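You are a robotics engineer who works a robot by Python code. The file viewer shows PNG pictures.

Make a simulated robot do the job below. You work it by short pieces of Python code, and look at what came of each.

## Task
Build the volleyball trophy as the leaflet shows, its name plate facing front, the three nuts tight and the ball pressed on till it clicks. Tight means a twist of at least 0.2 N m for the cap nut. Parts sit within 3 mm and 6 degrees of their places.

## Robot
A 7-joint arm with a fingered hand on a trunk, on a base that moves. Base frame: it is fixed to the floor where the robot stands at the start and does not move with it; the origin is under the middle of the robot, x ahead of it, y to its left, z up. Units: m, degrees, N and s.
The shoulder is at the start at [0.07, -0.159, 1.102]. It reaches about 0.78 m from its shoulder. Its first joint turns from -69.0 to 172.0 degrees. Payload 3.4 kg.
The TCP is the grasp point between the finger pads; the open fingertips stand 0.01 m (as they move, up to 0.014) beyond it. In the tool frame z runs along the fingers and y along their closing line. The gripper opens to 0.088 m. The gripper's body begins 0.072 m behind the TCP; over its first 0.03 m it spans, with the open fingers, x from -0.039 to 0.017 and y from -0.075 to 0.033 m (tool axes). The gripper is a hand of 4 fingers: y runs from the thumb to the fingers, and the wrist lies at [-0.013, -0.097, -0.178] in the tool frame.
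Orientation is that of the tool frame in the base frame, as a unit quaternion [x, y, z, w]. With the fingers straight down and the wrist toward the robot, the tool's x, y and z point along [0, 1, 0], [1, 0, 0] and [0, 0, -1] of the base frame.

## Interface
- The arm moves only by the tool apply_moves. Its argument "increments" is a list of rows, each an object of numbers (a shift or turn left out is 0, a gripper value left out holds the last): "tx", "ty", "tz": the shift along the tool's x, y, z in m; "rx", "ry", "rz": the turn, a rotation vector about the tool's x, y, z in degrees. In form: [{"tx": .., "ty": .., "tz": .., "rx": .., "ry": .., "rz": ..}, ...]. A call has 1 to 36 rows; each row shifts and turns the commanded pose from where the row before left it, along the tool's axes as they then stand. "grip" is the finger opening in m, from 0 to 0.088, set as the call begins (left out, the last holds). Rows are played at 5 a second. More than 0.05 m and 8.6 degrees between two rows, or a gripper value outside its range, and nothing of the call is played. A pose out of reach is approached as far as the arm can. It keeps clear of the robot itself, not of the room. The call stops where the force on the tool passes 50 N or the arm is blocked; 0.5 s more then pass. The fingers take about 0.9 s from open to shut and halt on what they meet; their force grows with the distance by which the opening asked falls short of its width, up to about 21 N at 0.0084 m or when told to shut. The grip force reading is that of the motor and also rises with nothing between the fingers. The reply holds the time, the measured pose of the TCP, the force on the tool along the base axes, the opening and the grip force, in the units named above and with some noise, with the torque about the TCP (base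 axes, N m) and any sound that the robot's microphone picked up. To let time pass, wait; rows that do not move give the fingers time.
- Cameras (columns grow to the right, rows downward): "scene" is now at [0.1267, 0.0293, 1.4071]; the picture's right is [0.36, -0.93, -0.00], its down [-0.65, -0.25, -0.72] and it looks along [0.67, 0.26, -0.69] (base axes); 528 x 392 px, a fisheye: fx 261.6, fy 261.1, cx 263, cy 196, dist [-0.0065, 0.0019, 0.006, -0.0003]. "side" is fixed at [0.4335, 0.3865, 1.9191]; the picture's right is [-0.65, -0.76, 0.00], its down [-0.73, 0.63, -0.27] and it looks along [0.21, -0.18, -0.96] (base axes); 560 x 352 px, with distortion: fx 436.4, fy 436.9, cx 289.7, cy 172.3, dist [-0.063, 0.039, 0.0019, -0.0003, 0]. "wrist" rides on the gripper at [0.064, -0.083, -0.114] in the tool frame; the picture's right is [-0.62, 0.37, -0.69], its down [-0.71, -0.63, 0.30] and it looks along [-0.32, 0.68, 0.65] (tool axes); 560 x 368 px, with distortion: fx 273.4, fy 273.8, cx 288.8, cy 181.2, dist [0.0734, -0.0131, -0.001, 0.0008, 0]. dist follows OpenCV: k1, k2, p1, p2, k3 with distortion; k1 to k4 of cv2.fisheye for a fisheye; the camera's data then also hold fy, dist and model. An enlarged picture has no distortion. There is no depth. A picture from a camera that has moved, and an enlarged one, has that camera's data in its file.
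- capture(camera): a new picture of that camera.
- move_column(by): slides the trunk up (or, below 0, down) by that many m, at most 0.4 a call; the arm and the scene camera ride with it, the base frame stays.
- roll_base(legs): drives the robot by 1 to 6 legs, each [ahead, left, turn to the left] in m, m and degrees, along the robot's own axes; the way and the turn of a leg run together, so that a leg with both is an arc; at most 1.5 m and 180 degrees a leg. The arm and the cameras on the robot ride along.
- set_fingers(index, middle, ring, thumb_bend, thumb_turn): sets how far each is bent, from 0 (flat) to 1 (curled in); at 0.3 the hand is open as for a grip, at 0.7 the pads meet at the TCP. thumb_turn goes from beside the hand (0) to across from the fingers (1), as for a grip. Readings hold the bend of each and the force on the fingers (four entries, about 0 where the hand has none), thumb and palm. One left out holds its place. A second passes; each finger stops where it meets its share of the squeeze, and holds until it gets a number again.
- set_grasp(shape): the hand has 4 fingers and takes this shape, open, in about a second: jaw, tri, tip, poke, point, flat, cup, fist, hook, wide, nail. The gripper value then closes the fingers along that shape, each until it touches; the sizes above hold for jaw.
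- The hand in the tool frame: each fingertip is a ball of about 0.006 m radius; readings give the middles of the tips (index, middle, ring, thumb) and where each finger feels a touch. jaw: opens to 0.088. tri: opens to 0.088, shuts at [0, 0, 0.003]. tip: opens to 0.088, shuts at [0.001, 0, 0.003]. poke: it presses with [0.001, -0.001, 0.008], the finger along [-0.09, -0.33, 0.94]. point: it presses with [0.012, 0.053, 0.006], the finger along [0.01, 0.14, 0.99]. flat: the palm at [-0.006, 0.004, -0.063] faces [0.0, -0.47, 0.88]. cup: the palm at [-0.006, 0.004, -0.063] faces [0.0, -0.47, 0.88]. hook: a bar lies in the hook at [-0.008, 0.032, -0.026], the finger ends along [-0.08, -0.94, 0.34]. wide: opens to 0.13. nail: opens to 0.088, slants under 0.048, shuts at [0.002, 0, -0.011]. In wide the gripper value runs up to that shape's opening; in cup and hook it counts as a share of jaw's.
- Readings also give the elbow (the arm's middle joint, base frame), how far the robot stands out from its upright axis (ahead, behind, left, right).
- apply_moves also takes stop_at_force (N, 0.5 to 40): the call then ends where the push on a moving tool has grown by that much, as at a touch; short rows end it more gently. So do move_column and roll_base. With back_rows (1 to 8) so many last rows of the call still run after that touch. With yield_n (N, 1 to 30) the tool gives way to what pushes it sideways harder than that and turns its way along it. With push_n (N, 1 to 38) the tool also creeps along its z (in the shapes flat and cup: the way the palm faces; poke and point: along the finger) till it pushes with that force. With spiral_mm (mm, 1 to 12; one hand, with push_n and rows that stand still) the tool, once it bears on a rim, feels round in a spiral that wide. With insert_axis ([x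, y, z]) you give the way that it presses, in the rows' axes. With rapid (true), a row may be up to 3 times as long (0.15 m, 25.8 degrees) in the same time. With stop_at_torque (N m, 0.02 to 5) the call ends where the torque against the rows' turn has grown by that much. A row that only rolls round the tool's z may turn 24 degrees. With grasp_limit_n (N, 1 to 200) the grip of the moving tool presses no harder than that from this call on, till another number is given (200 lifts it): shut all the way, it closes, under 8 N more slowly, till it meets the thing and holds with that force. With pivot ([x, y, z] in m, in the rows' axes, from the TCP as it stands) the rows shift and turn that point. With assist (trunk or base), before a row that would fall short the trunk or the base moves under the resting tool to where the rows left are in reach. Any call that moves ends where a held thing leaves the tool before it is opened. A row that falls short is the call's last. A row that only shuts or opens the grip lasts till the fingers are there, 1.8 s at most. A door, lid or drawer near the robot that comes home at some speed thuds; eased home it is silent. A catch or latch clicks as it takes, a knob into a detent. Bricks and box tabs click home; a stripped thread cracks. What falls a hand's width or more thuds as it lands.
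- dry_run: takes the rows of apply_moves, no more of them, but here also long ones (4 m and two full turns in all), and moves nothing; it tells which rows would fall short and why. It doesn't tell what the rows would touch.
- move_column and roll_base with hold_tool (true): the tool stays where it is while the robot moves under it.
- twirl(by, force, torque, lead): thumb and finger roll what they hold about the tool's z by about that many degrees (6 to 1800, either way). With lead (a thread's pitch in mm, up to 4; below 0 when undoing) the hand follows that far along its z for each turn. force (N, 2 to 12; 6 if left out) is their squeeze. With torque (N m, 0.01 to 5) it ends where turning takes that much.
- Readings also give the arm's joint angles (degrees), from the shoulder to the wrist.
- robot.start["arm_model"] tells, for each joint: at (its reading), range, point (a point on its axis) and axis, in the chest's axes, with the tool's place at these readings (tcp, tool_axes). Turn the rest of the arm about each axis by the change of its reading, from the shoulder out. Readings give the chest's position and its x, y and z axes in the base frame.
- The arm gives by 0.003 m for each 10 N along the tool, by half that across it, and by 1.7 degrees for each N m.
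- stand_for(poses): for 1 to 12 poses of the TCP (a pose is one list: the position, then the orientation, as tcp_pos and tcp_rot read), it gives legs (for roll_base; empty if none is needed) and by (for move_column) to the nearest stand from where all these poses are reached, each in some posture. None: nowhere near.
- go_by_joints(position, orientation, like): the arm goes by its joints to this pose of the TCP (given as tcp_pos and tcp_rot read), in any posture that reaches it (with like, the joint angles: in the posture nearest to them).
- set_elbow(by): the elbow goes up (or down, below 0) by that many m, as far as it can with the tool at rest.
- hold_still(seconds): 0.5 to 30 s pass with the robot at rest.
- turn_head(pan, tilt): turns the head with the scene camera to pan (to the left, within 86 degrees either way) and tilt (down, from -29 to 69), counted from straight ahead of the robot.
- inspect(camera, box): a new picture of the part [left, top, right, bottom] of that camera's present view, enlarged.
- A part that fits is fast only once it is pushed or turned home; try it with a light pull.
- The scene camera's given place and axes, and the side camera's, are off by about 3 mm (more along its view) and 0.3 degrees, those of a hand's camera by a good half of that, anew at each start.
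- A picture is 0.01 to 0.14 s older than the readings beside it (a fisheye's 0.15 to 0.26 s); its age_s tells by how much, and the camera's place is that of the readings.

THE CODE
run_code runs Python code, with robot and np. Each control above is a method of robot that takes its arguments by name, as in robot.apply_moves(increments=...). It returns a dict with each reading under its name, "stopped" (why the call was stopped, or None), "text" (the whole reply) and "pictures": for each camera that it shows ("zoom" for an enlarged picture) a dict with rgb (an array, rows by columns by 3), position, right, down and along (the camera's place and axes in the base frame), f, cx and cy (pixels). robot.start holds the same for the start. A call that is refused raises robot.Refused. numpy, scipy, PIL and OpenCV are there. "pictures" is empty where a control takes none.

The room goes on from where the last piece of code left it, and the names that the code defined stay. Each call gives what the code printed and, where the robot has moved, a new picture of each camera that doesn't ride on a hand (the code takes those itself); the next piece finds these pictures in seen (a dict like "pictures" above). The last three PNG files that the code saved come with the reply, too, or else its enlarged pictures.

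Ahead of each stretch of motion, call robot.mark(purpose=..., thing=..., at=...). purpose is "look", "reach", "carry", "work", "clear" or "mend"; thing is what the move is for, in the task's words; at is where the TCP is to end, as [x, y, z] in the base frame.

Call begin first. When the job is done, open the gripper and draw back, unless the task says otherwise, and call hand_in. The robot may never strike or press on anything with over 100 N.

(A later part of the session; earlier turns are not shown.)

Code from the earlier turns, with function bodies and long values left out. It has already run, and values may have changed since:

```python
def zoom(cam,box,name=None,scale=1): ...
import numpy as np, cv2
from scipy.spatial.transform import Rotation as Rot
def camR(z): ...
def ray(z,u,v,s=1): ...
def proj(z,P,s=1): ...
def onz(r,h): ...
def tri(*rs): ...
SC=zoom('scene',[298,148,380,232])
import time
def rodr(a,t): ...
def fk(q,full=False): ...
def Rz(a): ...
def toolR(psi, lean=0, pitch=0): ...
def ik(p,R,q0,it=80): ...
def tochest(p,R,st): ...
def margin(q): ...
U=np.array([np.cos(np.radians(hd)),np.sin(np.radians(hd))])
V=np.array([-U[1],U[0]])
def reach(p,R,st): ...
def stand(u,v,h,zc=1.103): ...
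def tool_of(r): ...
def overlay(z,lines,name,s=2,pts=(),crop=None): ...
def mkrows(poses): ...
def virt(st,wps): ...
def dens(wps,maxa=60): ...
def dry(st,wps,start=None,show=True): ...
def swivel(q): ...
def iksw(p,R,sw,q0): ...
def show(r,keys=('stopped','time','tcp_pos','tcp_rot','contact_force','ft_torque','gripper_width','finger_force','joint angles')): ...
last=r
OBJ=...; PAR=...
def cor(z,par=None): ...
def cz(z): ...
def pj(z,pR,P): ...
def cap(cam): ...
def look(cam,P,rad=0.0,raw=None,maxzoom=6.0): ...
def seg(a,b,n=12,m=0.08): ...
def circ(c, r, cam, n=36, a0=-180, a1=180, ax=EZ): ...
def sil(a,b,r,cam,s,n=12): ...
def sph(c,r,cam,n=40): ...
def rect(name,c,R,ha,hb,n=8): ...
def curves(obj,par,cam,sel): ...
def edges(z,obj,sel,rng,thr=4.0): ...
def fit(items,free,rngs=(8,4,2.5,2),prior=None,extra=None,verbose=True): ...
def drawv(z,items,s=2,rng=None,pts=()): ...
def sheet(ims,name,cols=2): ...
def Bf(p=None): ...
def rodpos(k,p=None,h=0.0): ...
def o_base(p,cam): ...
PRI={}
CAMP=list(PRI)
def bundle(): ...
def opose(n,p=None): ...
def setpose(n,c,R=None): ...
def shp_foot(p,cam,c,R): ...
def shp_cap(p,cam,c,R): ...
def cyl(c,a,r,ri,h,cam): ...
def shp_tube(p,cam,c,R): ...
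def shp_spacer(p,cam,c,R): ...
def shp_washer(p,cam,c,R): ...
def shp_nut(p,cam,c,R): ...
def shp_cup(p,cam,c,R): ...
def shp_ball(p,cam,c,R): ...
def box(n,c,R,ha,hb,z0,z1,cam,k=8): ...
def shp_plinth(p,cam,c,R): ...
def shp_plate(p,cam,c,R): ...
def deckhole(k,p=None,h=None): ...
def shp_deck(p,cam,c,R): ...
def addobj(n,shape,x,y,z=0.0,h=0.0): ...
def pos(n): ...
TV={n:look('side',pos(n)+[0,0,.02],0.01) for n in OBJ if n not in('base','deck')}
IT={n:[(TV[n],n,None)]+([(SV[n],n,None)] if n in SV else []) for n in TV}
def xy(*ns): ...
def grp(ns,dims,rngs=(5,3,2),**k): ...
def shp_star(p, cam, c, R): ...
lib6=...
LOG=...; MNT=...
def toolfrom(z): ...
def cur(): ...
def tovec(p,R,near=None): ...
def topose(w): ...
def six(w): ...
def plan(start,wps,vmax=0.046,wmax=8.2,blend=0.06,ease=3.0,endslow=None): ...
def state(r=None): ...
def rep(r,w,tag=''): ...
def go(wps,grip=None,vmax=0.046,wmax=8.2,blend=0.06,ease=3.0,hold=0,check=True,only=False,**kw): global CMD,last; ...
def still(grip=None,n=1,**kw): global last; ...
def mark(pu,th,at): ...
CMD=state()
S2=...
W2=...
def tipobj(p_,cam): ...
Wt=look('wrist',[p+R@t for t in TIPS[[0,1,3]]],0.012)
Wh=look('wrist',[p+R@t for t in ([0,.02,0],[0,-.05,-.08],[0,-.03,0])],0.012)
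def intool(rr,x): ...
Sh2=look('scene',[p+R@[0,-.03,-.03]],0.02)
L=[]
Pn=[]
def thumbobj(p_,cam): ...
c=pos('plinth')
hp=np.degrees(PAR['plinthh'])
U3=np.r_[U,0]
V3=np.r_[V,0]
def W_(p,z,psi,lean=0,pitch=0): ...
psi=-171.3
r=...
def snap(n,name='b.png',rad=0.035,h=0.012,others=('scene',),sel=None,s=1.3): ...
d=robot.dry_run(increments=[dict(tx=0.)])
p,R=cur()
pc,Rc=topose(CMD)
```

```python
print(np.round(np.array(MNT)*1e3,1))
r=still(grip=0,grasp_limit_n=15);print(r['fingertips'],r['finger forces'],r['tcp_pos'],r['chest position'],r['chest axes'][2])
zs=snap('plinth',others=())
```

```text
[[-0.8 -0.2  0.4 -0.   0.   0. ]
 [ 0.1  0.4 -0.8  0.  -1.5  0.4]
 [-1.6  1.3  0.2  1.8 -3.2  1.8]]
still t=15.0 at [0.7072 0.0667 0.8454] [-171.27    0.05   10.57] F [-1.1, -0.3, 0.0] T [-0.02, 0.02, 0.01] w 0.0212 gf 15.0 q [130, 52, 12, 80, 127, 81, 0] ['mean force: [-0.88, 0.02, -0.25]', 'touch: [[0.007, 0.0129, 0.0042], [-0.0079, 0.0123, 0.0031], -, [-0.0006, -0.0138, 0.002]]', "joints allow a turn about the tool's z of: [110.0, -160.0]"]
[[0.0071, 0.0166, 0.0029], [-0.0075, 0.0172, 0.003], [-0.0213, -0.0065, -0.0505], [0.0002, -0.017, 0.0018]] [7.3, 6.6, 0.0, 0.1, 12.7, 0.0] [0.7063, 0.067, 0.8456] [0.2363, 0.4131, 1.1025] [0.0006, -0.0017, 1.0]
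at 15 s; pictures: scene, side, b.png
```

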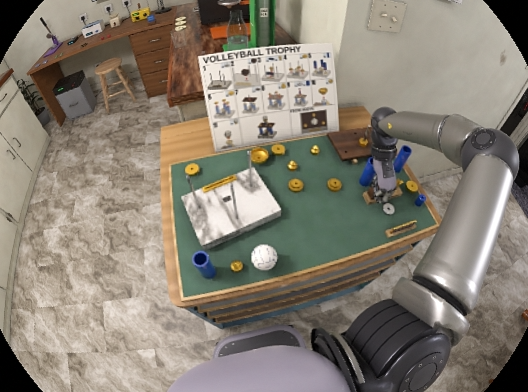

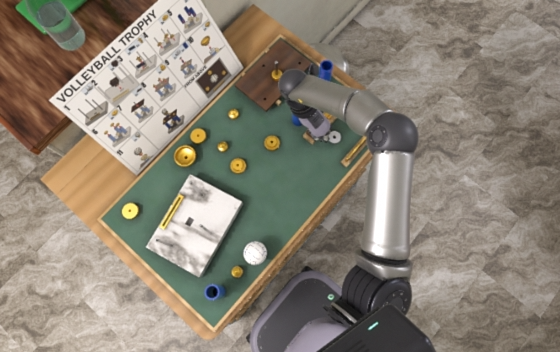

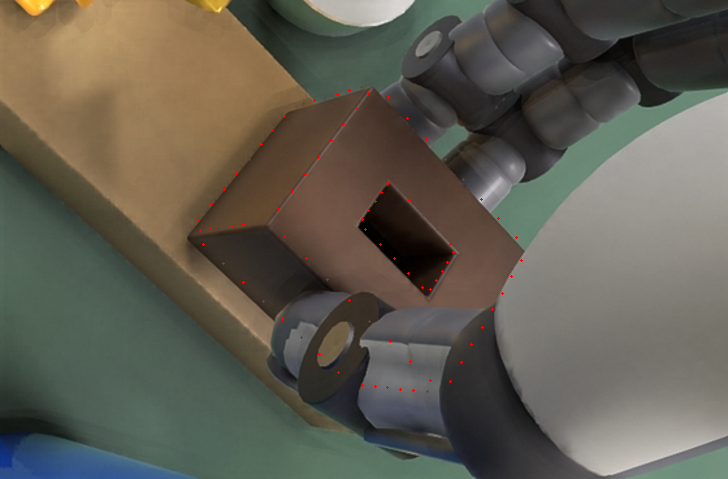

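```python
lib7=r'''
HELD={}
def hold(n):
    p,R=cur();c,Ro=opose(n);HELD[n]=(R.T@(c-p),R.T@Ro);return HELD[n]
def follow(n):
    p,R=cur();t,Q=HELD[n];setpose(n,p+R@t,R@Q)
def toolfor(n,c,Ro,near=None):
    t,Q=HELD[n];R=Ro@Q.T;return tovec(np.array(c)-R@t,R,near)
def P6(n,yaw=True): return [n+k for k in ('xyzabh' if yaw else 'xyzab')]
def tilt(n): return np.round(np.degrees([PAR[n+'a'],PAR[n+'b'],PAR[n+'h']]),2)
def up(w,d): w=np.array(w,float).copy();w[2]+=d;return w
def atz(w,z): w=np.array(w,float).copy();w[2]=z;return w
def W_(p,z,psi,lean=0,pitch=0): return [p[0],p[1],z,psi,lean,pitch]
def handmask(z,grow=5):
    # keeps pixels that are not grey/black hand
    im=cv2.GaussianBlur(z['rgb'],(0,0),1.5);hsv=cv2.cvtColor(im,cv2.COLOR_RGB2HSV);m=(hsv[...,1]<45).astype(np.uint8)
    m=cv2.morphologyEx(m,cv2.MORPH_OPEN,np.ones((7,7),np.uint8));z['mask']=cv2.dilate(m,np.ones((2*grow+1,2*grow+1),np.uint8))==0;return z
'''
open('lib7.py','w').write(lib7);exec(lib7)
z=handmask(zs[0]);c0=pos('plinth').copy()
fit([(z,'plinth',None)],P6('plinth'),rngs=(8,4,2.5),prior={'plinthz':(PAR['plinthz'],0.0003)})
print(pos('plinth')-c0,tilt('plinth'));print(hold('plinth'))
cB,RB=Bf();seat=cB+RB@[PAR['pa'],0,0];wt=toolfor('plinth',seat,RB);print(wt)
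w0=state()
mark('carry','plinth',wt)
a=up(w0,0.03);b=atz(w0,1.0);b[:3]-=0.02*U3;b[:3]+=0.04*V3
r=go([a,b,atz(wt,1.03),up(wt,0.024)],blend=[0.012,0.07,0.04])
follow('plinth');zs=snap('plinth',h=0,rad=0.04)
```

```text
wrist/plinth:58,0.28
plinthx=0.7084(0.11) plinthy=0.0684(0.07) plinthz=0.0167(0.23) plintha=0.0112(2.32) plinthb=-0.0188(4.55) plinthh=0.1455(2.26)
[ 0.0016 -0.0001  0.0011] [ 0.64 -1.07  8.34]
(array([-0.0016,  0.0016,  0.0166]), array([[ 0.0067, -0.9999,  0.0091],
       [-0.9865, -0.0081, -0.1636],
       [ 0.1636, -0.0079, -0.9865]]))
[   0.7257    0.4625    0.8604 -157.929     0.5299    9.4137]
17 rows t=18.9 at [0.7265 0.4627 0.8853] [-157.98    0.42    9.53] F [0.9, -0.1, -0.2] T [-0.04, 0.0, 0.03] w 0.0208 gf 14.1 q [112, 6, 45, 67, 143, 89, 27] ['touch: [[0.0073, 0.0126, 0.004], [-0.0071, 0.0127, 0.0038], -, [-0.0002, -0.0133, 0.0021]]', "joints allow a turn about the tool's z of: [160.0, -360.0]"]
   err mm [0.8 0.2 0.9] deg [-0.05 -0.11  0.11]
at 19 s; pictures: scene, side, b.png
```

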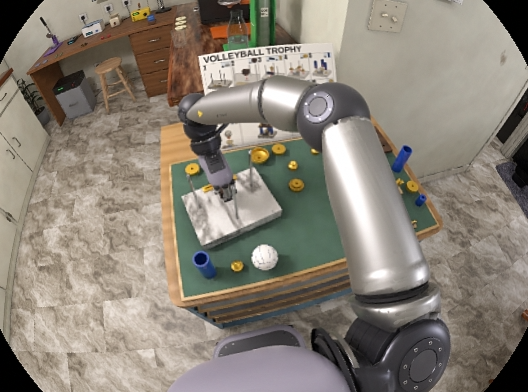

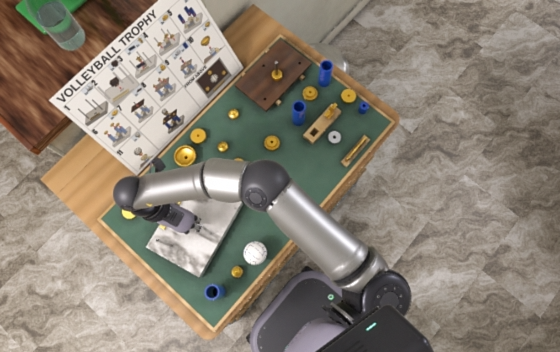

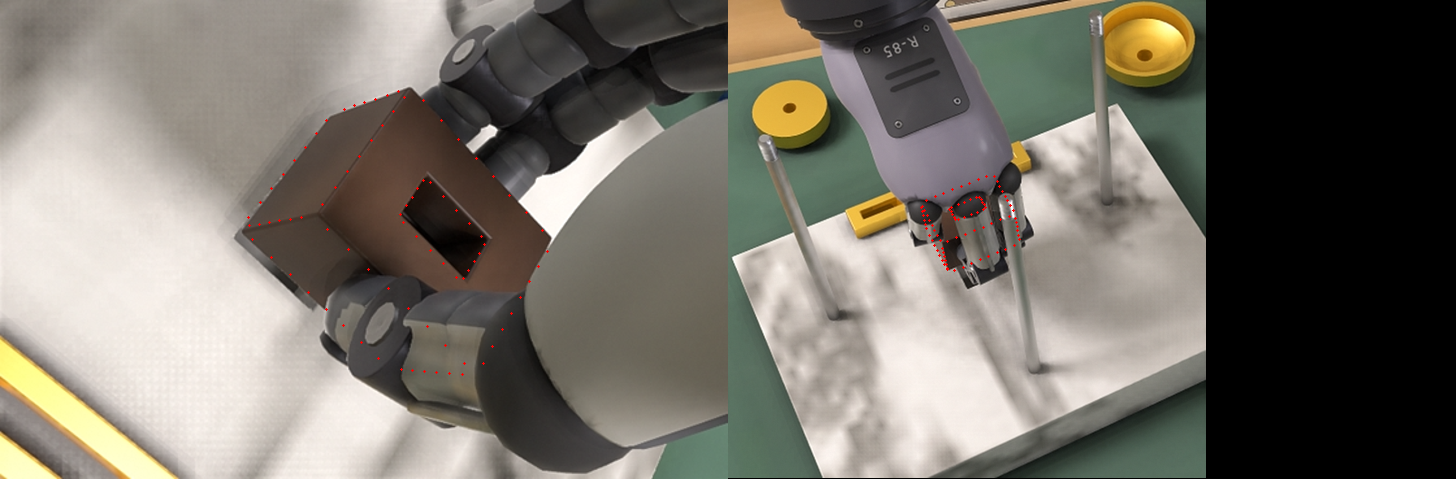

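```python
rawW=cap('wrist');cB,RB=Bf()
W3={'hold':look('wrist',cB+RB@[PAR['sa'],-0.025,0.008],0.03,rawW),'R':look('wrist',rodpos('R',h=.02),0.03,rawW),'B':look('wrist',rodpos('B',h=.03),0.04,rawW),'all':look('wrist',[cB+RB@[a*.07,b*.1,0] for a in (1,-1) for b in (0,-1)],0.01,rawW)}
it3=[(z,'base',None) for z in W3.values()]
sheet([drawv(z,it3,1.3) for z in W3.values()],'a.png')
```

```text
at 19 s; pictures: a.png
```

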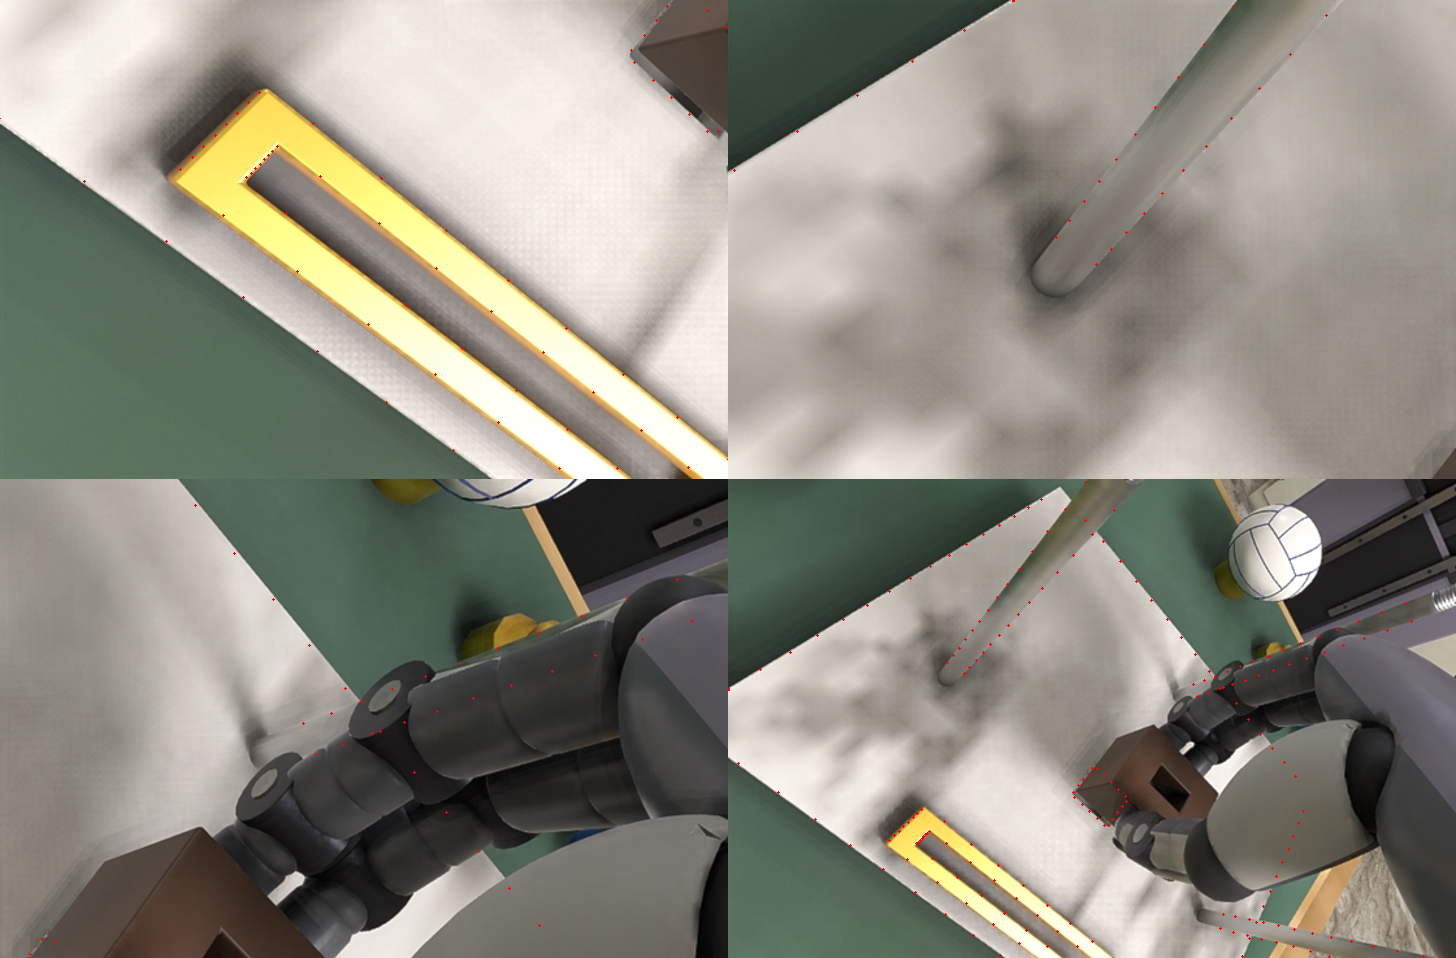

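```python
IT['base']+=[(W3['hold'],'base',['topF','holdF','holdB','slotF','slotB','slotR']),(W3['R'],'base',['rodR','topR']),(W3['all'],'base',['topF','topR','rodR'])]
NS=['foot1','foot2','foot3','capL','capM','capR','tubeL','tube2','tube3','washer','spacer','deck','cup']
DIM='mz f_t f_h t_h w_h s_h deckz deckh u_h'.split()
fit(sum([IT[n] for n in NS+['base']],[]),CAMP+xy(*NS)+DIM+'bx by bz bh ha hb ra rb rc pa sa sh'.split(),rngs=(4,2.5),prior=PRI,verbose=False)
print({k:round(PAR[k],4) for k in CAMP+DIM+'bx by bz bh ha hb ra rb rc pa sa sh'.split()})
follow('plinth');z=handmask(zs[0]);c0=pos('plinth').copy()
fit([(z,'plinth',None)],P6('plinth')+['p_a','p_b'],rngs=(8,4,2.5),prior={'p_a':(.0129,.00005),'p_b':(.0179,.00005)})
cB,RB=Bf();seat=cB+RB@[PAR['pa'],0,0]
print(pos('plinth')-c0,tilt('plinth'),RB.T@(pos('plinth')-seat))
drawv(z,[(z,'plinth',None)],2).save('a.png')
```

```text
{'wrist0': 0.0029, 'wrist1': 0.0021, 'wrist2': -0.0018, 'wrist3': 0.0038, 'wrist4': -0.0021, 'wrist5': -0.0, 'scene0': 0.0021, 'scene1': -0.0033, 'scene2': 0.0062, 'scene3': -0.002, 'scene4': -0.0015, 'scene5': 0.001, 'side0': -0.0001, 'side1': -0.0005, 'side2': 0.0022, 'side3': -0.0045, 'side4': -0.0005, 'side5': -0.0006, 'mz': 0.8122, 'f_t': 0.0157, 'f_h': 0.0097, 't_h': 0.0897, 'w_h': 0.009, 's_h': 0.0311, 'deckz': 0.0138, 'deckh': 3.291, 'u_h': 0.0235, 'bx': 0.714, 'by': 0.4593, 'bz': 0.844, 'bh': 0.3773, 'ha': 0.0764, 'hb': 0.1049, 'ra': 0.0215, 'rb': 0.0719, 'rc': -0.0485, 'pa': 0.0132, 'sa': 0.0641, 'sh': 0.0079}
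wrist/plinth:34,0.13
plinthx=0.7287(0.70) plinthy=0.4641(0.37) plinthz=0.0584(0.68) plintha=0.0173(9.24) plinthb=-0.0412(12.59) plinthh=0.3858(4.62) p_a=0.0129(0.02) p_b=0.0179(0.02)
[ 0.0016 -0.0004  0.002 ] [ 0.99 -2.36 22.1 ] [ 0.0022 -0.0009  0.0266]
at 19 s; pictures: a.png
```

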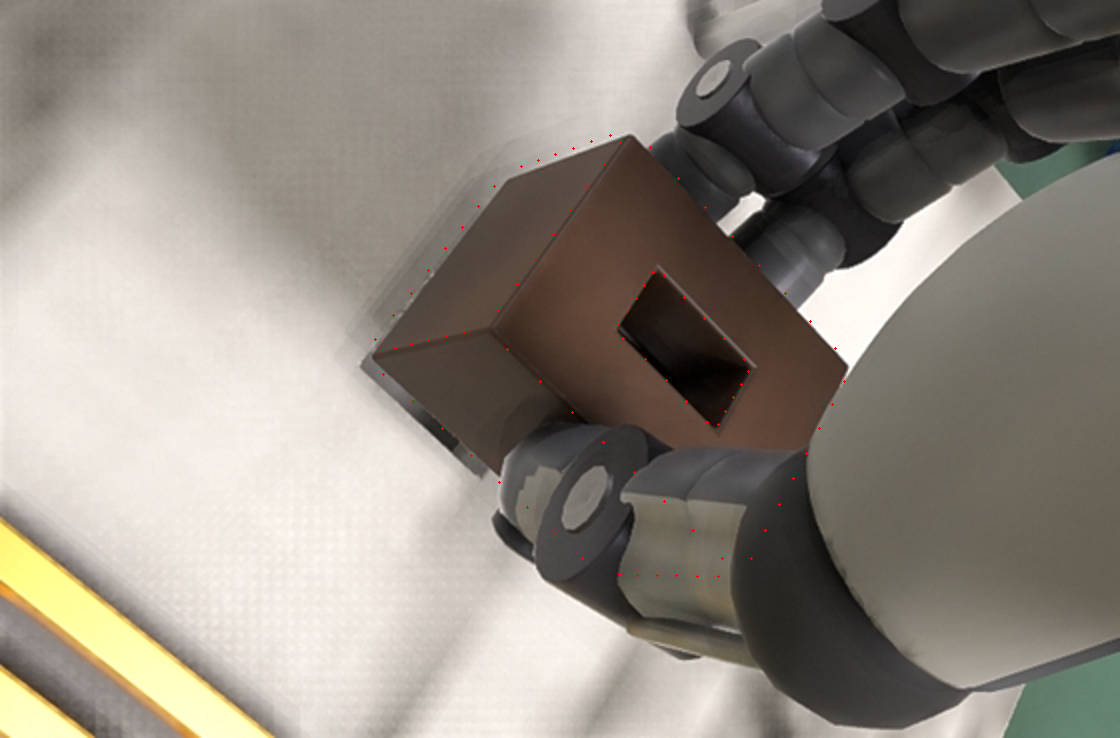

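```python
lib7+=r'''
import re
def polymask(z,polys,s=1):
    m=np.ones(z['rgb'].shape[:2],np.uint8)
    for P in polys: cv2.fillPoly(m,[np.round(np.array(P)/s).astype(np.int32)],0)
    z['mask']=m>0;return z
def touches(r):
    l=[l for l in r['text'].split('\n') if l.startswith('touch')]
    return eval(l[0][6:].replace('-,','None,').replace('-]','None]')) if l else None
def tipmask(z,r=None,grow=0.0015):
    # masks the thumb (balls and thenar) by a model in the tool frame
    r=r or last;p,R=toolfrom(z);t=np.array(r['fingertips'][3]);pR=cor(z);H,W=z['rgb'].shape[:2];m=np.ones((H,W),np.uint8)
    k=(t[1]+0.0248)
    ch=[(t,.0065),(np.array([0.001,-0.033+0.75*k,-0.016]),.0085),(np.array([0.001,-0.037+0.45*k,-0.046]),.0098),(np.array([0.003,-0.029+0.3*k,-0.062]),.0155),(np.array([0.003,-0.02,-0.078]),.014)]
    for (a,ra),(b,rb) in zip(ch[:-1],ch[1:]):
        pts=np.concatenate([pj(z,pR,sph(p+R@q,rr+grow,pR[0])[0]) for q,rr in ((a,ra),(b,rb))])
        cv2.fillConvexPoly(m,cv2.convexHull(np.round(pts).astype(np.int32)),0)
    z['mask']=m>0;return z
def dm(z,items,s=2,pts=()):
    zz=dict(z)
    if 'mask' in z: zz['rgb']=np.where(z['mask'][...,None],z['rgb'],(z['rgb']*[.6,.8,1]).astype(np.uint8))
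    return drawv(zz,[(zz,o,sel) for q,o,sel in items if q is z],s,pts=pts)
'''
open('lib7.py','w').write(lib7);H_=dict(HELD);exec(lib7);HELD.update(H_)
follow('plinth');z=tipmask(zs[0]);c0=pos('plinth').copy();tt=touches(last);p,R=cur()
mid=p+R@((np.array(tt[0])+tt[1])/4+np.array(tt[3])/2)
def ex(par):
    c,Ro=opose('plinth',par);return np.array([(mid-c)@Ro[:,0]/0.00015])
fit([(z,'plinth',None)],P6('plinth')+['p_a','p_b'],rngs=(6,4,2.5),prior={'p_a':(.0129,.0001),'p_b':(.0179,.0001)},extra=ex)
print(pos('plinth')-c0,tilt('plinth'),RB.T@(pos('plinth')-seat),ex(PAR))
dm(z,[(z,'plinth',None)],1.5).save('a.png')
```

```text
wrist/plinth:58,0.24
plinthx=0.7272(0.14) plinthy=0.4650(0.10) plinthz=0.0564(0.21) plintha=0.0365(2.70) plinthb=-0.0353(4.99) plinthh=0.3802(3.07) p_a=0.0128(0.06) p_b=0.0180(0.07)
[ 0.0001  0.0006 -0.    ] [ 2.09 -2.02 21.79] [0.0012 0.0005 0.0246] [-0.2521]
at 19 s; pictures: a.png
```

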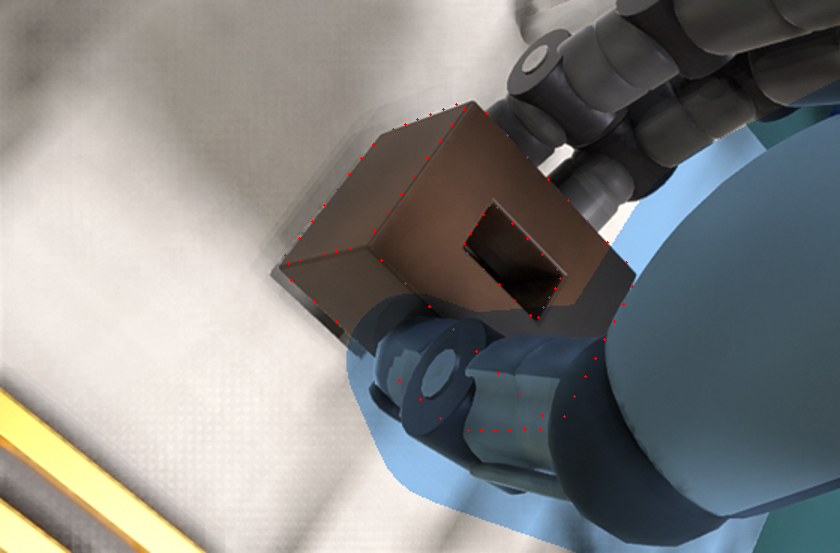

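```python
hold('plinth');wt=toolfor('plinth',seat,RB);print(wt)
r=go([up(wt,0.014)],vmax=0.006,ease=1,hold=1)
follow('plinth');z=tipmask(look('wrist',pos('plinth')+[0,0,.008],0.03),grow=0);c0=pos('plinth').copy();tt=touches(last);p,R=cur()
mid=p+R@((np.array(tt[0])+tt[1])/4+np.array(tt[3])/2)
fit([(z,'plinth',None)],P6('plinth'),rngs=(5,2.5),extra=ex,prior={'plinthz':(PAR['plinthz'],.0003)})
print(pos('plinth')-c0,tilt('plinth'),RB.T@(pos('plinth')-seat),ex(PAR))
dm(z,[(z,'plinth',None),(z,'base',['pock'])],1.5).save('a.png')
```

```text
[   0.7262    0.4624    0.8608 -157.974     1.6043    6.8632]
4 rows t=20.1 at [0.7257 0.4624 0.874 ] [-157.79    1.54    7.03] F [0.1, -0.2, 0.2] T [0.0, -0.05, 0.01] w 0.0208 gf 14.5 q [109, 4, 45, 63, 144, 91, 26] ['touch: [[0.007, 0.0126, 0.0045], [-0.0072, 0.0132, 0.0039], -, [0.0002, -0.0133, 0.0024]]', "joints allow a turn about the tool's z of: [160.0, -360.0]"]
   err mm [-0.5 -0.  -0.9] deg [ 0.18 -0.07  0.17]
wrist/plinth:62,0.37
plinthx=0.7259(0.09) plinthy=0.4642(0.04) plinthz=0.0450(0.12) plintha=0.0043(2.27) plinthb=-0.0080(2.91) plinthh=0.3793(2.46)
[0.0001 0.0001 0.    ] [ 0.25 -0.46 21.73] [-0.0004  0.0002  0.0131] [-0.9191]
at 20 s; pictures: scene, side, a.png
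```

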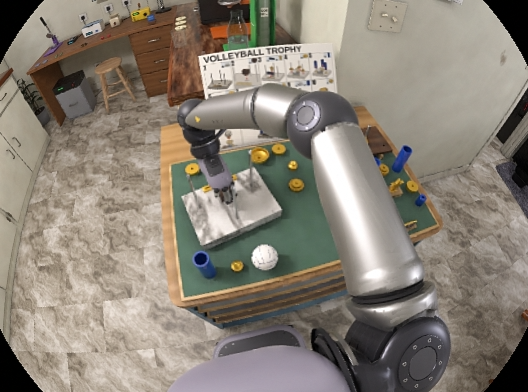

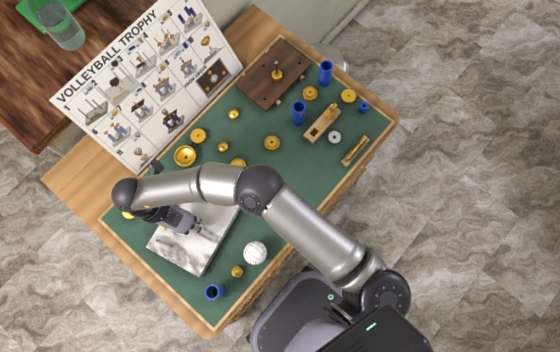

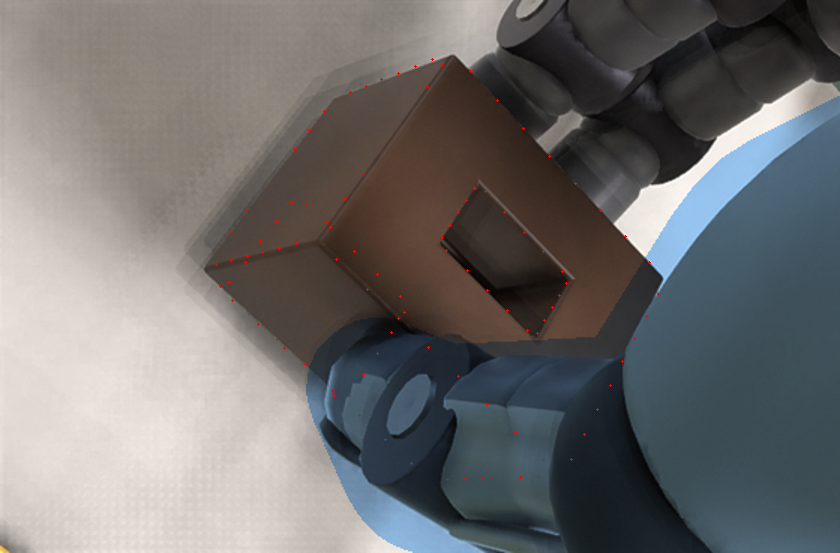

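```python
Cp,CR=topose(LOG[0][0][0])
for path,txt,w in LOG:
    a,A=topose(path[0]);b,B=topose(path[-1]);Cp=Cp+CR@A.T@(b-a);CR=CR@A.T@B
    print('acc',np.round((w-tovec(Cp,CR,w[3]))*[1e3,1e3,1e3,1,1,1],2),' last',np.round((w-path[-1])*[1e3,1e3,1e3,1,1,1],2))
def cmdpose(n=4):
    # the pose from which the next rows count, read from dry runs
    key='fingertips at the last pose, as now bent (base frame)';rg=np.random.default_rng(1);p,R=cur();out=[]
    for i in range(n):
        t=rg.uniform(-.002,.002,3)
        for rv in ([0,0,0],[180,0,0],[0,180,0],[0,0,180]):
            rows=[dict(tx=t[0],ty=t[1],tz=t[2])]+[dict(rx=rv[0]/2,ry=rv[1]/2,rz=rv[2]/2)]*2
            out.append(np.mean(robot.dry_run(increments=rows)[key],0)-R@t)
    return np.mean(out,0)
t0=time.time();cp_=cmdpose(2);print(cp_,Cp,state(),last['tcp_pos'],time.time()-t0)
```

```text
acc [-1.43 -0.97 -0.08 -0.08 -0.06  0.17]  last [-1.43 -0.97 -0.08 -0.08 -0.06  0.17]
acc [ 0.5  -2.61  0.24 -0.07 -0.03 -0.17]  last [ 1.73 -1.74  0.32  0.02  0.03 -0.35]
acc [ 1.25 -2.34  0.96 -0.13 -0.19 -0.13]  last [ 0.8   0.24  0.91 -0.05 -0.11  0.11]
acc [ 0.68 -2.36  0.09  0.06 -0.25  0.03]  last [-0.53 -0.05 -0.88  0.18 -0.07  0.17]
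[0.7246 0.4637 0.8743] [0.725  0.4647 0.8739] [   0.7257    0.4624    0.874  -157.7925    1.5377    7.0291] [0.726, 0.4639, 0.8741] 4.292940616607666
at 20 s; pictures: scene, side
```

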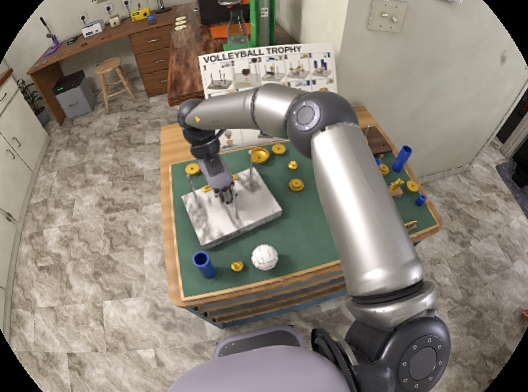

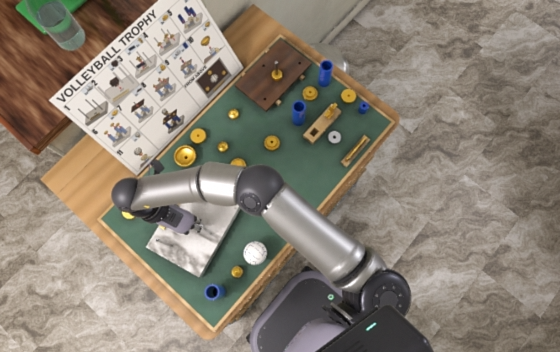

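```python
hold('plinth');wt=toolfor('plinth',seat,RB)
r=go([up(wt,0.011),up(wt,-0.002)],vmax=0.004,ease=0,blend=0.001,stop_at_force=5)
follow('plinth');print(RB.T@(pos('plinth')-seat),r['stopped'])
```

```text
4 rows t=21.2 at [0.726  0.4635 0.8605] [-157.73    2.09    6.7 ] F [0.3, -0.6, 4.1] T [0.01, 0.01, 0.01] w 0.0206 gf 15.1 q [107, 3, 44, 62, 143, 91, 26] ['touch: [[0.0067, 0.0127, 0.0042], [-0.0082, 0.0137, 0.0042], -, [-0.0003, -0.0127, 0.0027]]', "joints allow a turn about the tool's z of: [160.0, -360.0]"]
   err mm [-0.2  1.1  1.7] deg [0.17 0.49 0.18]
[ 0.0003  0.001  -0.0004] None
at 21 s; pictures: scene, side
```

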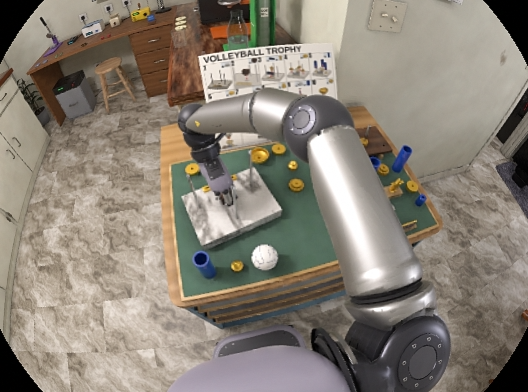

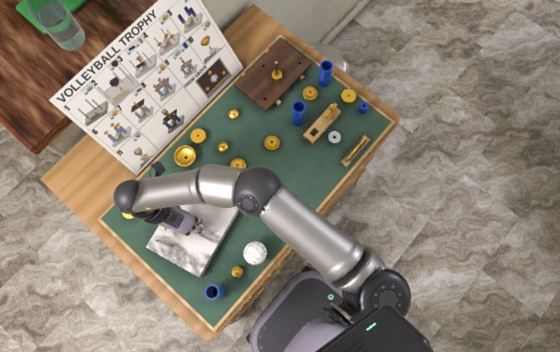

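```python
z=tipmask(look('wrist',pos('plinth')+[0,0,.008],0.03),grow=0)
fit([(z,'plinth',None)],P6('plinth'),rngs=(8,4,2.5),prior={'plinthz':(PAR['plinthz'],.001)})
print(tilt('plinth'),RB.T@(pos('plinth')-seat))
IT['star']=[(v,'star',['face','back']) for v in (SC,TV['star'],S2['star'],W2['star'])]
PAR.update(starz=.0157,r_c=.030,r_o=.0225,r_i=.0095,starx=PAR['starx']-0.001)
fit(IT['star'],xy('star')+['starh','r_c','r_o','r_i','r_t'],rngs=(12,8,4,2.5))
fit([(v,'star',['fttopB','ftbot','fttopL','fttopR','ftv']) for v in (SC,S2['star'])]+[(W2['star'],'star',['fttopF','ftbot','fttopL','fttopR'])],['r_fa','r_fb','r_fh'],rngs=(6,3))
IT['plate']=[(v,'plate',None) for v in (TV['plate'],S2['plate'],W2['plate'])]
sheet([drawv(v,[(v,'star',None)],1.2 if v['kind']=='wrist' else .84) for v in (W2['star'],S2['star'])]+[drawv(v,[(v,'plate',None)],1.2 if v['kind']=='wrist' else .84) for v in (W2['plate'],S2['plate'])],'a.png')
```

```text
wrist/plinth:60,0.37
plinthx=0.7263(0.12) plinthy=0.4655(0.05) plinthz=0.0320(0.20) plintha=0.0055(2.42) plinthb=0.0062(3.71) plinthh=0.3877(2.20)
[ 0.32  0.35 22.21] [0.0005 0.0012 0.0002]
scene/star:93,0.34 side/star:80,0.46 scene/star:63,0.65 wrist/star:84,0.43
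starx=0.7165(0.02) stary=0.0043(0.03) starh=0.1514(1.15) r_c=0.0290(0.04) r_o=0.0237(0.16) r_i=0.0100(0.07) r_t=0.0041(0.02)
scene/star:48,0.43 scene/star:47,0.63 wrist/star:21,0.27
r_fa=0.0056(0.04) r_fb=0.0108(0.03) r_fh=0.0029(0.12)
at 21 s; pictures: a.png
```

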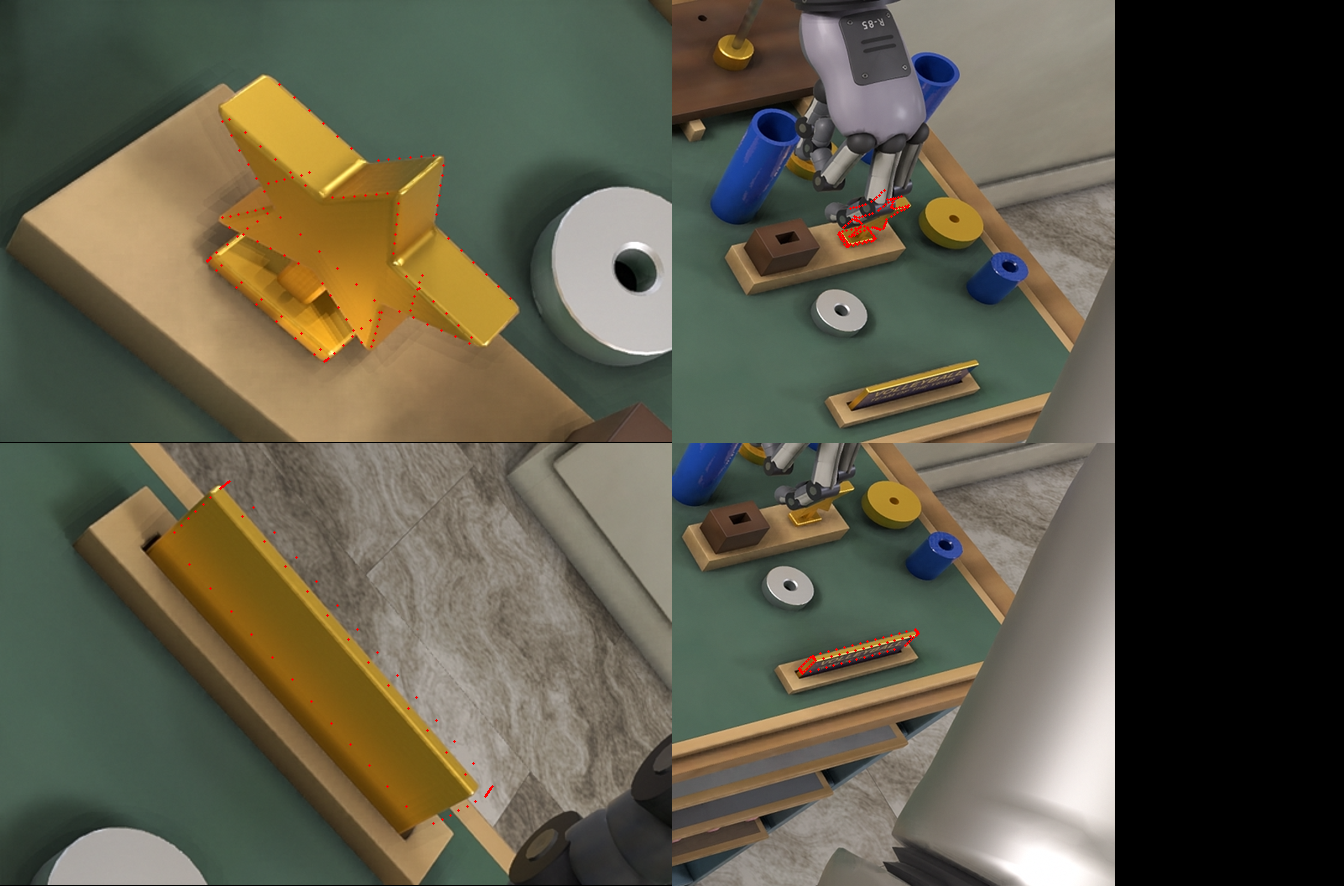

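```python
lib6=lib6.replace("hold=0,check=True,only=False,**kw)","hold=0,check=True,only=False,pre=0,**kw)").replace("if len(rows)+hold>36","if len(rows)+hold+pre>36").replace("rows+=[dict(tx=0.)]*hold","rows=[dict(tx=0.)]*pre+rows+[dict(tx=0.)]*hold")
open('lib6.py','w').write(lib6);exec(lib6)
w0=state();c=pos('star');zg=c[2]+PAR['r_c']+0.002+0.003;ws=W_(c,zg,np.degrees(PAR['starh'])-180)
print(ws)
mark('clear','plinth',atz(w0,1.0))
robot.mark(purpose='reach',thing='star',at=[round(float(a),4) for a in ws[:3]])
a=atz(w0,1.025)
r=go([a,atz(six(ws)+[0,0.06,0,0,0,0],0.99),up(six(ws),0.05),ws],grip=0.034,pre=1,hold=1,blend=[0.04,0.05,0.03])
zs=snap('star',h=0.025,rad=0.03,sel=['face','back','fttop'])
cB,RB=Bf();Sp=look('scene',pos('plinth')+[0,0,.012],0.02);Tp=look('side',pos('plinth')+[0,0,.012],0.02)
fit([(Sp,'plinth',None),(Tp,'plinth',None)],P6('plinth'),rngs=(4,2.5));print(tilt('plinth'),RB.T@(pos('plinth')-seat))
drawv(Sp,[(Sp,'plinth',None),(Sp,'base',['hold','rod','top'])],1.5).save('a.png')
```

```text
[np.float64(0.7164748712852655), np.float64(0.004322730790259506), np.float64(0.8618836930353484), np.float64(-171.3255888324532), 0, 0]
20 rows t=26.3 at [0.7146 0.0036 0.8587] [-171.46   -0.31   -0.32] F [0.2, 0.4, -0.3] T [0.01, -0.03, -0.02] w 0.0339 gf 0.0 q [114, 48, 16, 53, 130, 98, -17] ["joints allow a turn about the tool's z of: [120.0, -310.0]"]
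   err mm [-1.9 -0.7 -3.2] deg [-0.14 -0.31 -0.32]
scene/plinth:83,0.23 side/plinth:86,0.31
plinthx=0.7263(0.12) plinthy=0.4640(0.07) plinthz=0.0315(0.19) plintha=-0.0074(3.56) plinthb=0.0061(4.79) plinthh=0.3923(2.95)
[-0.42  0.35 22.47] [-0.0001 -0.0001 -0.0003]
at 26 s; pictures: scene, side, b.png, a.png
```

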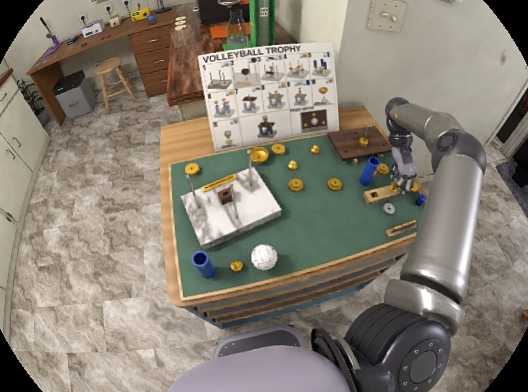

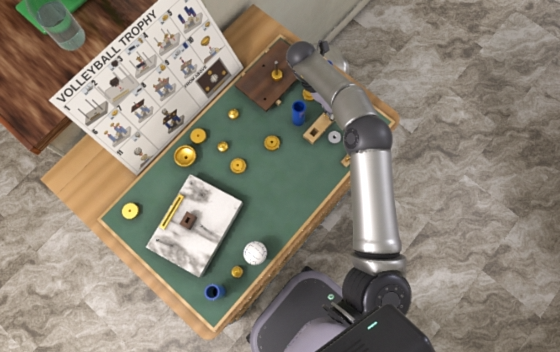

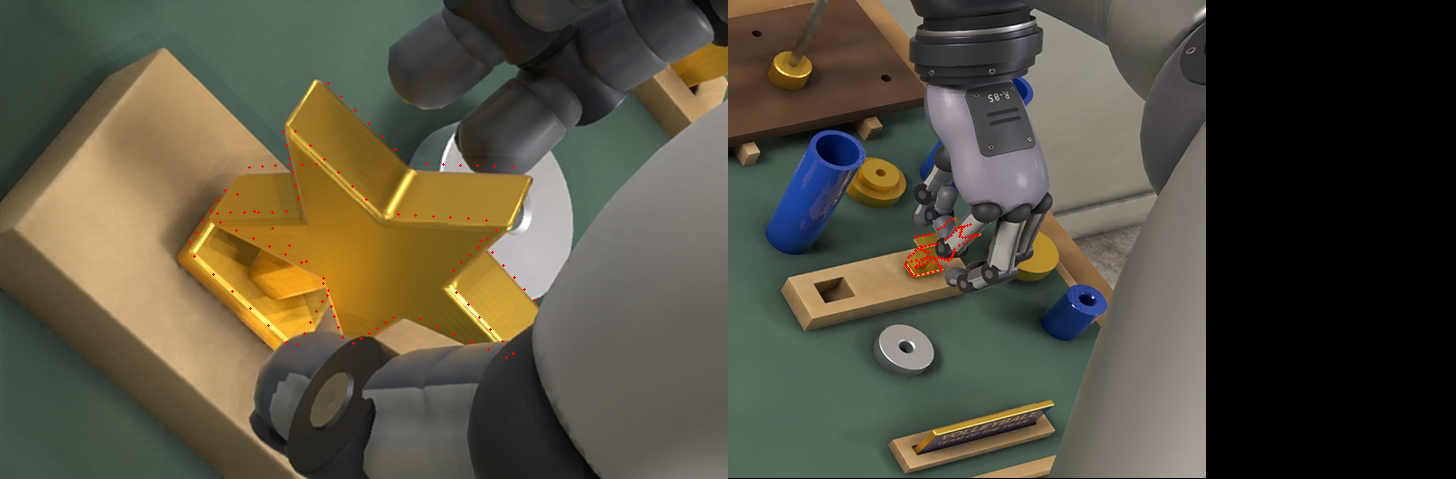

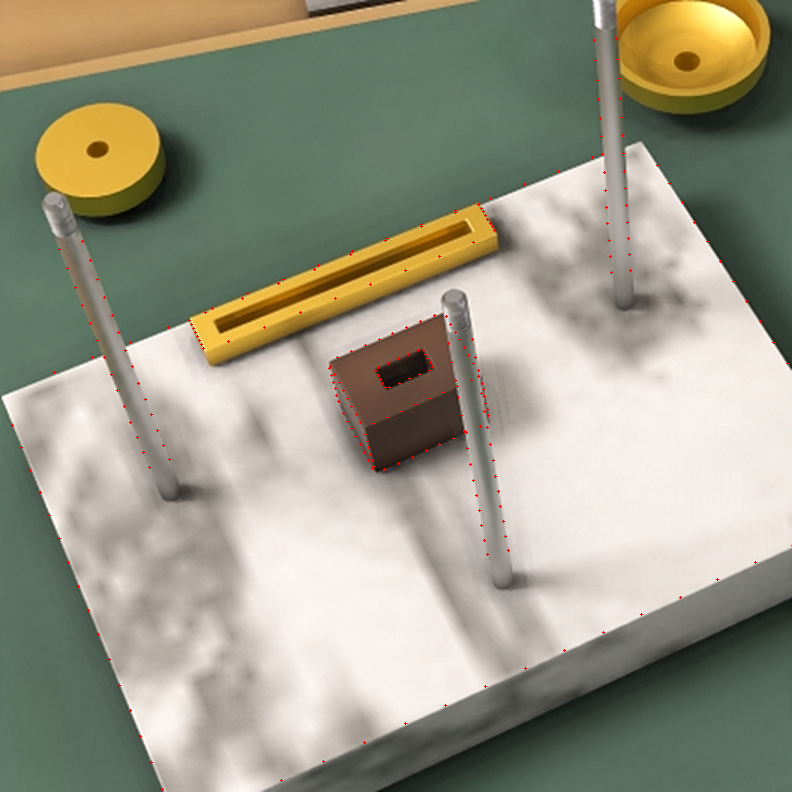

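```python
lib8=r'''
KEY='fingertips at the last pose, as now bent (base frame)'
def cmdpose():
    # the pose from which the next rows count, read from dry runs
    rg=np.random.default_rng(1);f=lambda rows: np.mean(robot.dry_run(increments=rows)[KEY],0)
    X=(f([dict(tx=1.5)])-f([dict(tx=-1.5)]))/3;Y=(f([dict(ty=1.5)])-f([dict(ty=-1.5)]))/3
    R=Rot.from_matrix(np.c_[X,Y,np.cross(X,Y)]).as_matrix();out=[]
    for i in range(2):
        t=rg.uniform(-.002,.002,3)
        for rv in ([0,0,0],[180,0,0],[0,180,0],[0,0,180]):
            out.append(f([dict(tx=t[0],ty=t[1],tz=t[2])]+[dict(rx=rv[0]/2,ry=rv[1]/2,rz=rv[2]/2)]*2)-R@t)
    return tovec(np.mean(out,0),R)
if 'BIAS' not in globals(): BIAS=np.array([0.0008,-0.001,0,0,0,0]);BL=[]
def offset(tag=''):
    w=state();d=w-cmdpose();BL.append((w,d));print('   actual-commanded',tag,np.round(d*[1e3,1e3,1e3,1,1,1],2));return d
def far(wps,**kw):
    r=go(wps,start=cmdpose()+BIAS,**kw);offset();return r
'''
lib6=lib6.replace("only=False,pre=0,**kw)","only=False,pre=0,start=None,**kw)").replace("w0=state();path=plan","w0=state() if start is None else start;path=plan")
open('lib6.py','w').write(lib6);exec(lib6);open('lib8.py','w').write(lib8);exec(lib8)
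offset()
z=tipmask(zs[0],grow=0);c0=pos('star').copy()
fit([(z,'star',['face','back'])],xy('star')+['stara','starb','starh'],rngs=(10,5,2.5));print(pos('star')-c0,tilt('star'))
c,Ro=opose('star');cc=c+Ro[:,2]*(PAR['r_c']+0.002);ws=W_(cc,cc[2]+0.003,np.degrees(PAR['starh'])-180)
r=go([ws],grip=0,grasp_limit_n=14,ease=0,hold=5)
print(r['fingertips'],r['finger forces']);offset()
z=tipmask(look('wrist',cc-[0,0,.006],0.03),grow=0);dm(z,[(z,'star',['face','back','fttop'])],1.5).save('a.png')
```

```text
actual-commanded  [ 0.74 -1.15 -0.17  0.11 -0.1  -0.09]
wrist/star:64,0.28
starx=0.7170(0.09) stary=0.0050(0.11) stara=-0.0012(2.66) starb=-0.0048(2.63) starh=0.1538(3.55)
[0.0005 0.0007 0.    ] [-0.07 -0.27  8.81]
6 rows t=28.1 at [0.7176 0.0046 0.8611] [-171.01    0.45    0.06] F [-0.1, -0.2, 0.1] T [-0.03, 0.05, -0.01] w 0.0029 gf 13.6 q [115, 48, 16, 54, 130, 97, -17] ['mean force: [-0.16, -0.45, 0.64]', 'touch: [[0.0081, 0.001, 0.0039], [-0.0082, 0.0022, 0.003], -, [0.0003, -0.0083, 0.0015]]', "joints allow a turn about the tool's z of: [120.0, -310.0]"]
   err mm [ 0.8 -0.5 -0.8] deg [0.18 0.45 0.06]
[[0.0086, 0.0043, 0.0043], [-0.007, 0.0057, 0.0034], [-0.0215, -0.0055, -0.0495], [-0.0002, -0.0108, 0.0015]] [7.7, 5.8, 0.1, 0.0, 12.7, 0.0]
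   actual-commanded  [ 1.65 -1.59 -1.53  0.29  0.36 -0.02]
at 28 s; pictures: scene, side, a.png
```

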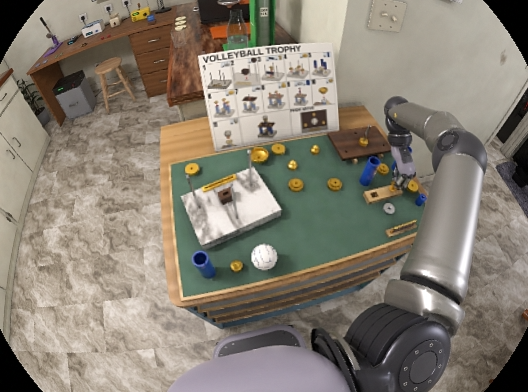

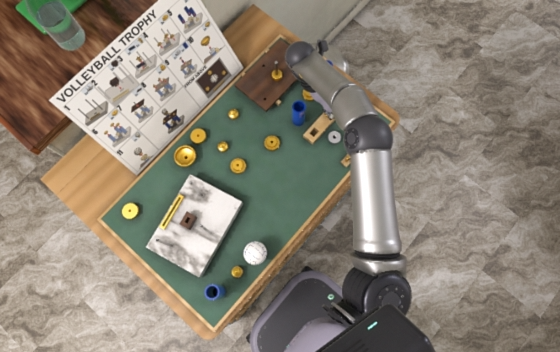

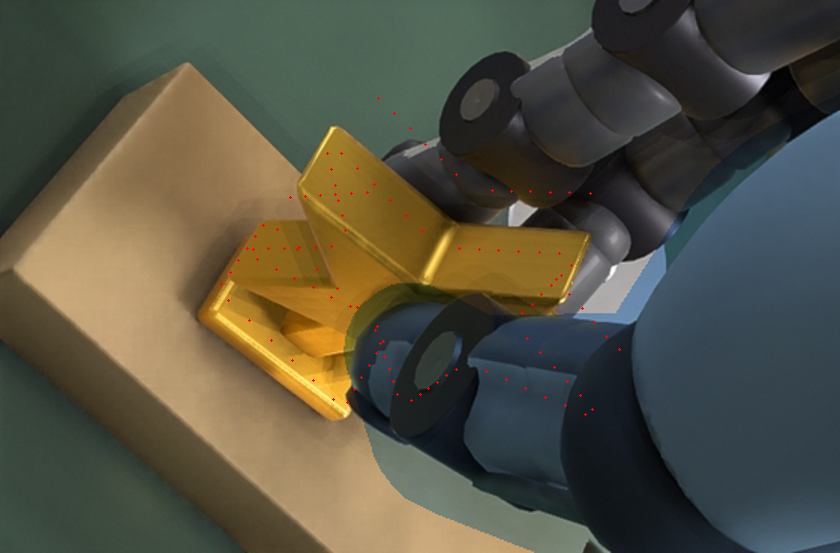

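```python
def touchex(n,half,sg=0.0002):
    tt=touches(last);p,R=cur();tp=np.array(last['fingertips']);f=p+R@((np.array(tt[0])+tt[1])/2);t=p+R@np.array(tt[3])
    def ex(par):
        c,Ro=opose(n,par);return np.array([((f+t)/2-c)@Ro[:,0]/sg])
    return ex
c0=pos('star').copy();PAR['starx']+=0.003;PAR['stary']+=0.0005;PAR['starh']+=np.radians(3)
ex=touchex('star',0.004)
fit([(z,'star',['face','back','fttopF','ftbotF','fttopR','ftbotR'])],P6('star'),rngs=(16,10,5,2.5),extra=ex,prior={'starz':(PAR['starz'],.0003)})
print(pos('star')-c0,tilt('star'),ex(PAR))
Sq=look('scene',pos('star'),0.02)
sheet([dm(z,[(z,'star',['face','back','fttop','ftbot'])],1.5),drawv(Sq,[(Sq,'star',None)],1.05)],'a.png')
```

```text
wrist/star:66,0.36
starx=0.7186(0.11) stary=0.0056(0.06) starz=0.0158(0.17) stara=-0.0066(1.86) starb=0.0670(2.03) starh=0.2312(4.58)
[0.0016 0.0005 0.0001] [-0.38  3.84 13.25] [0.6154]
at 28 s; pictures: a.png
```

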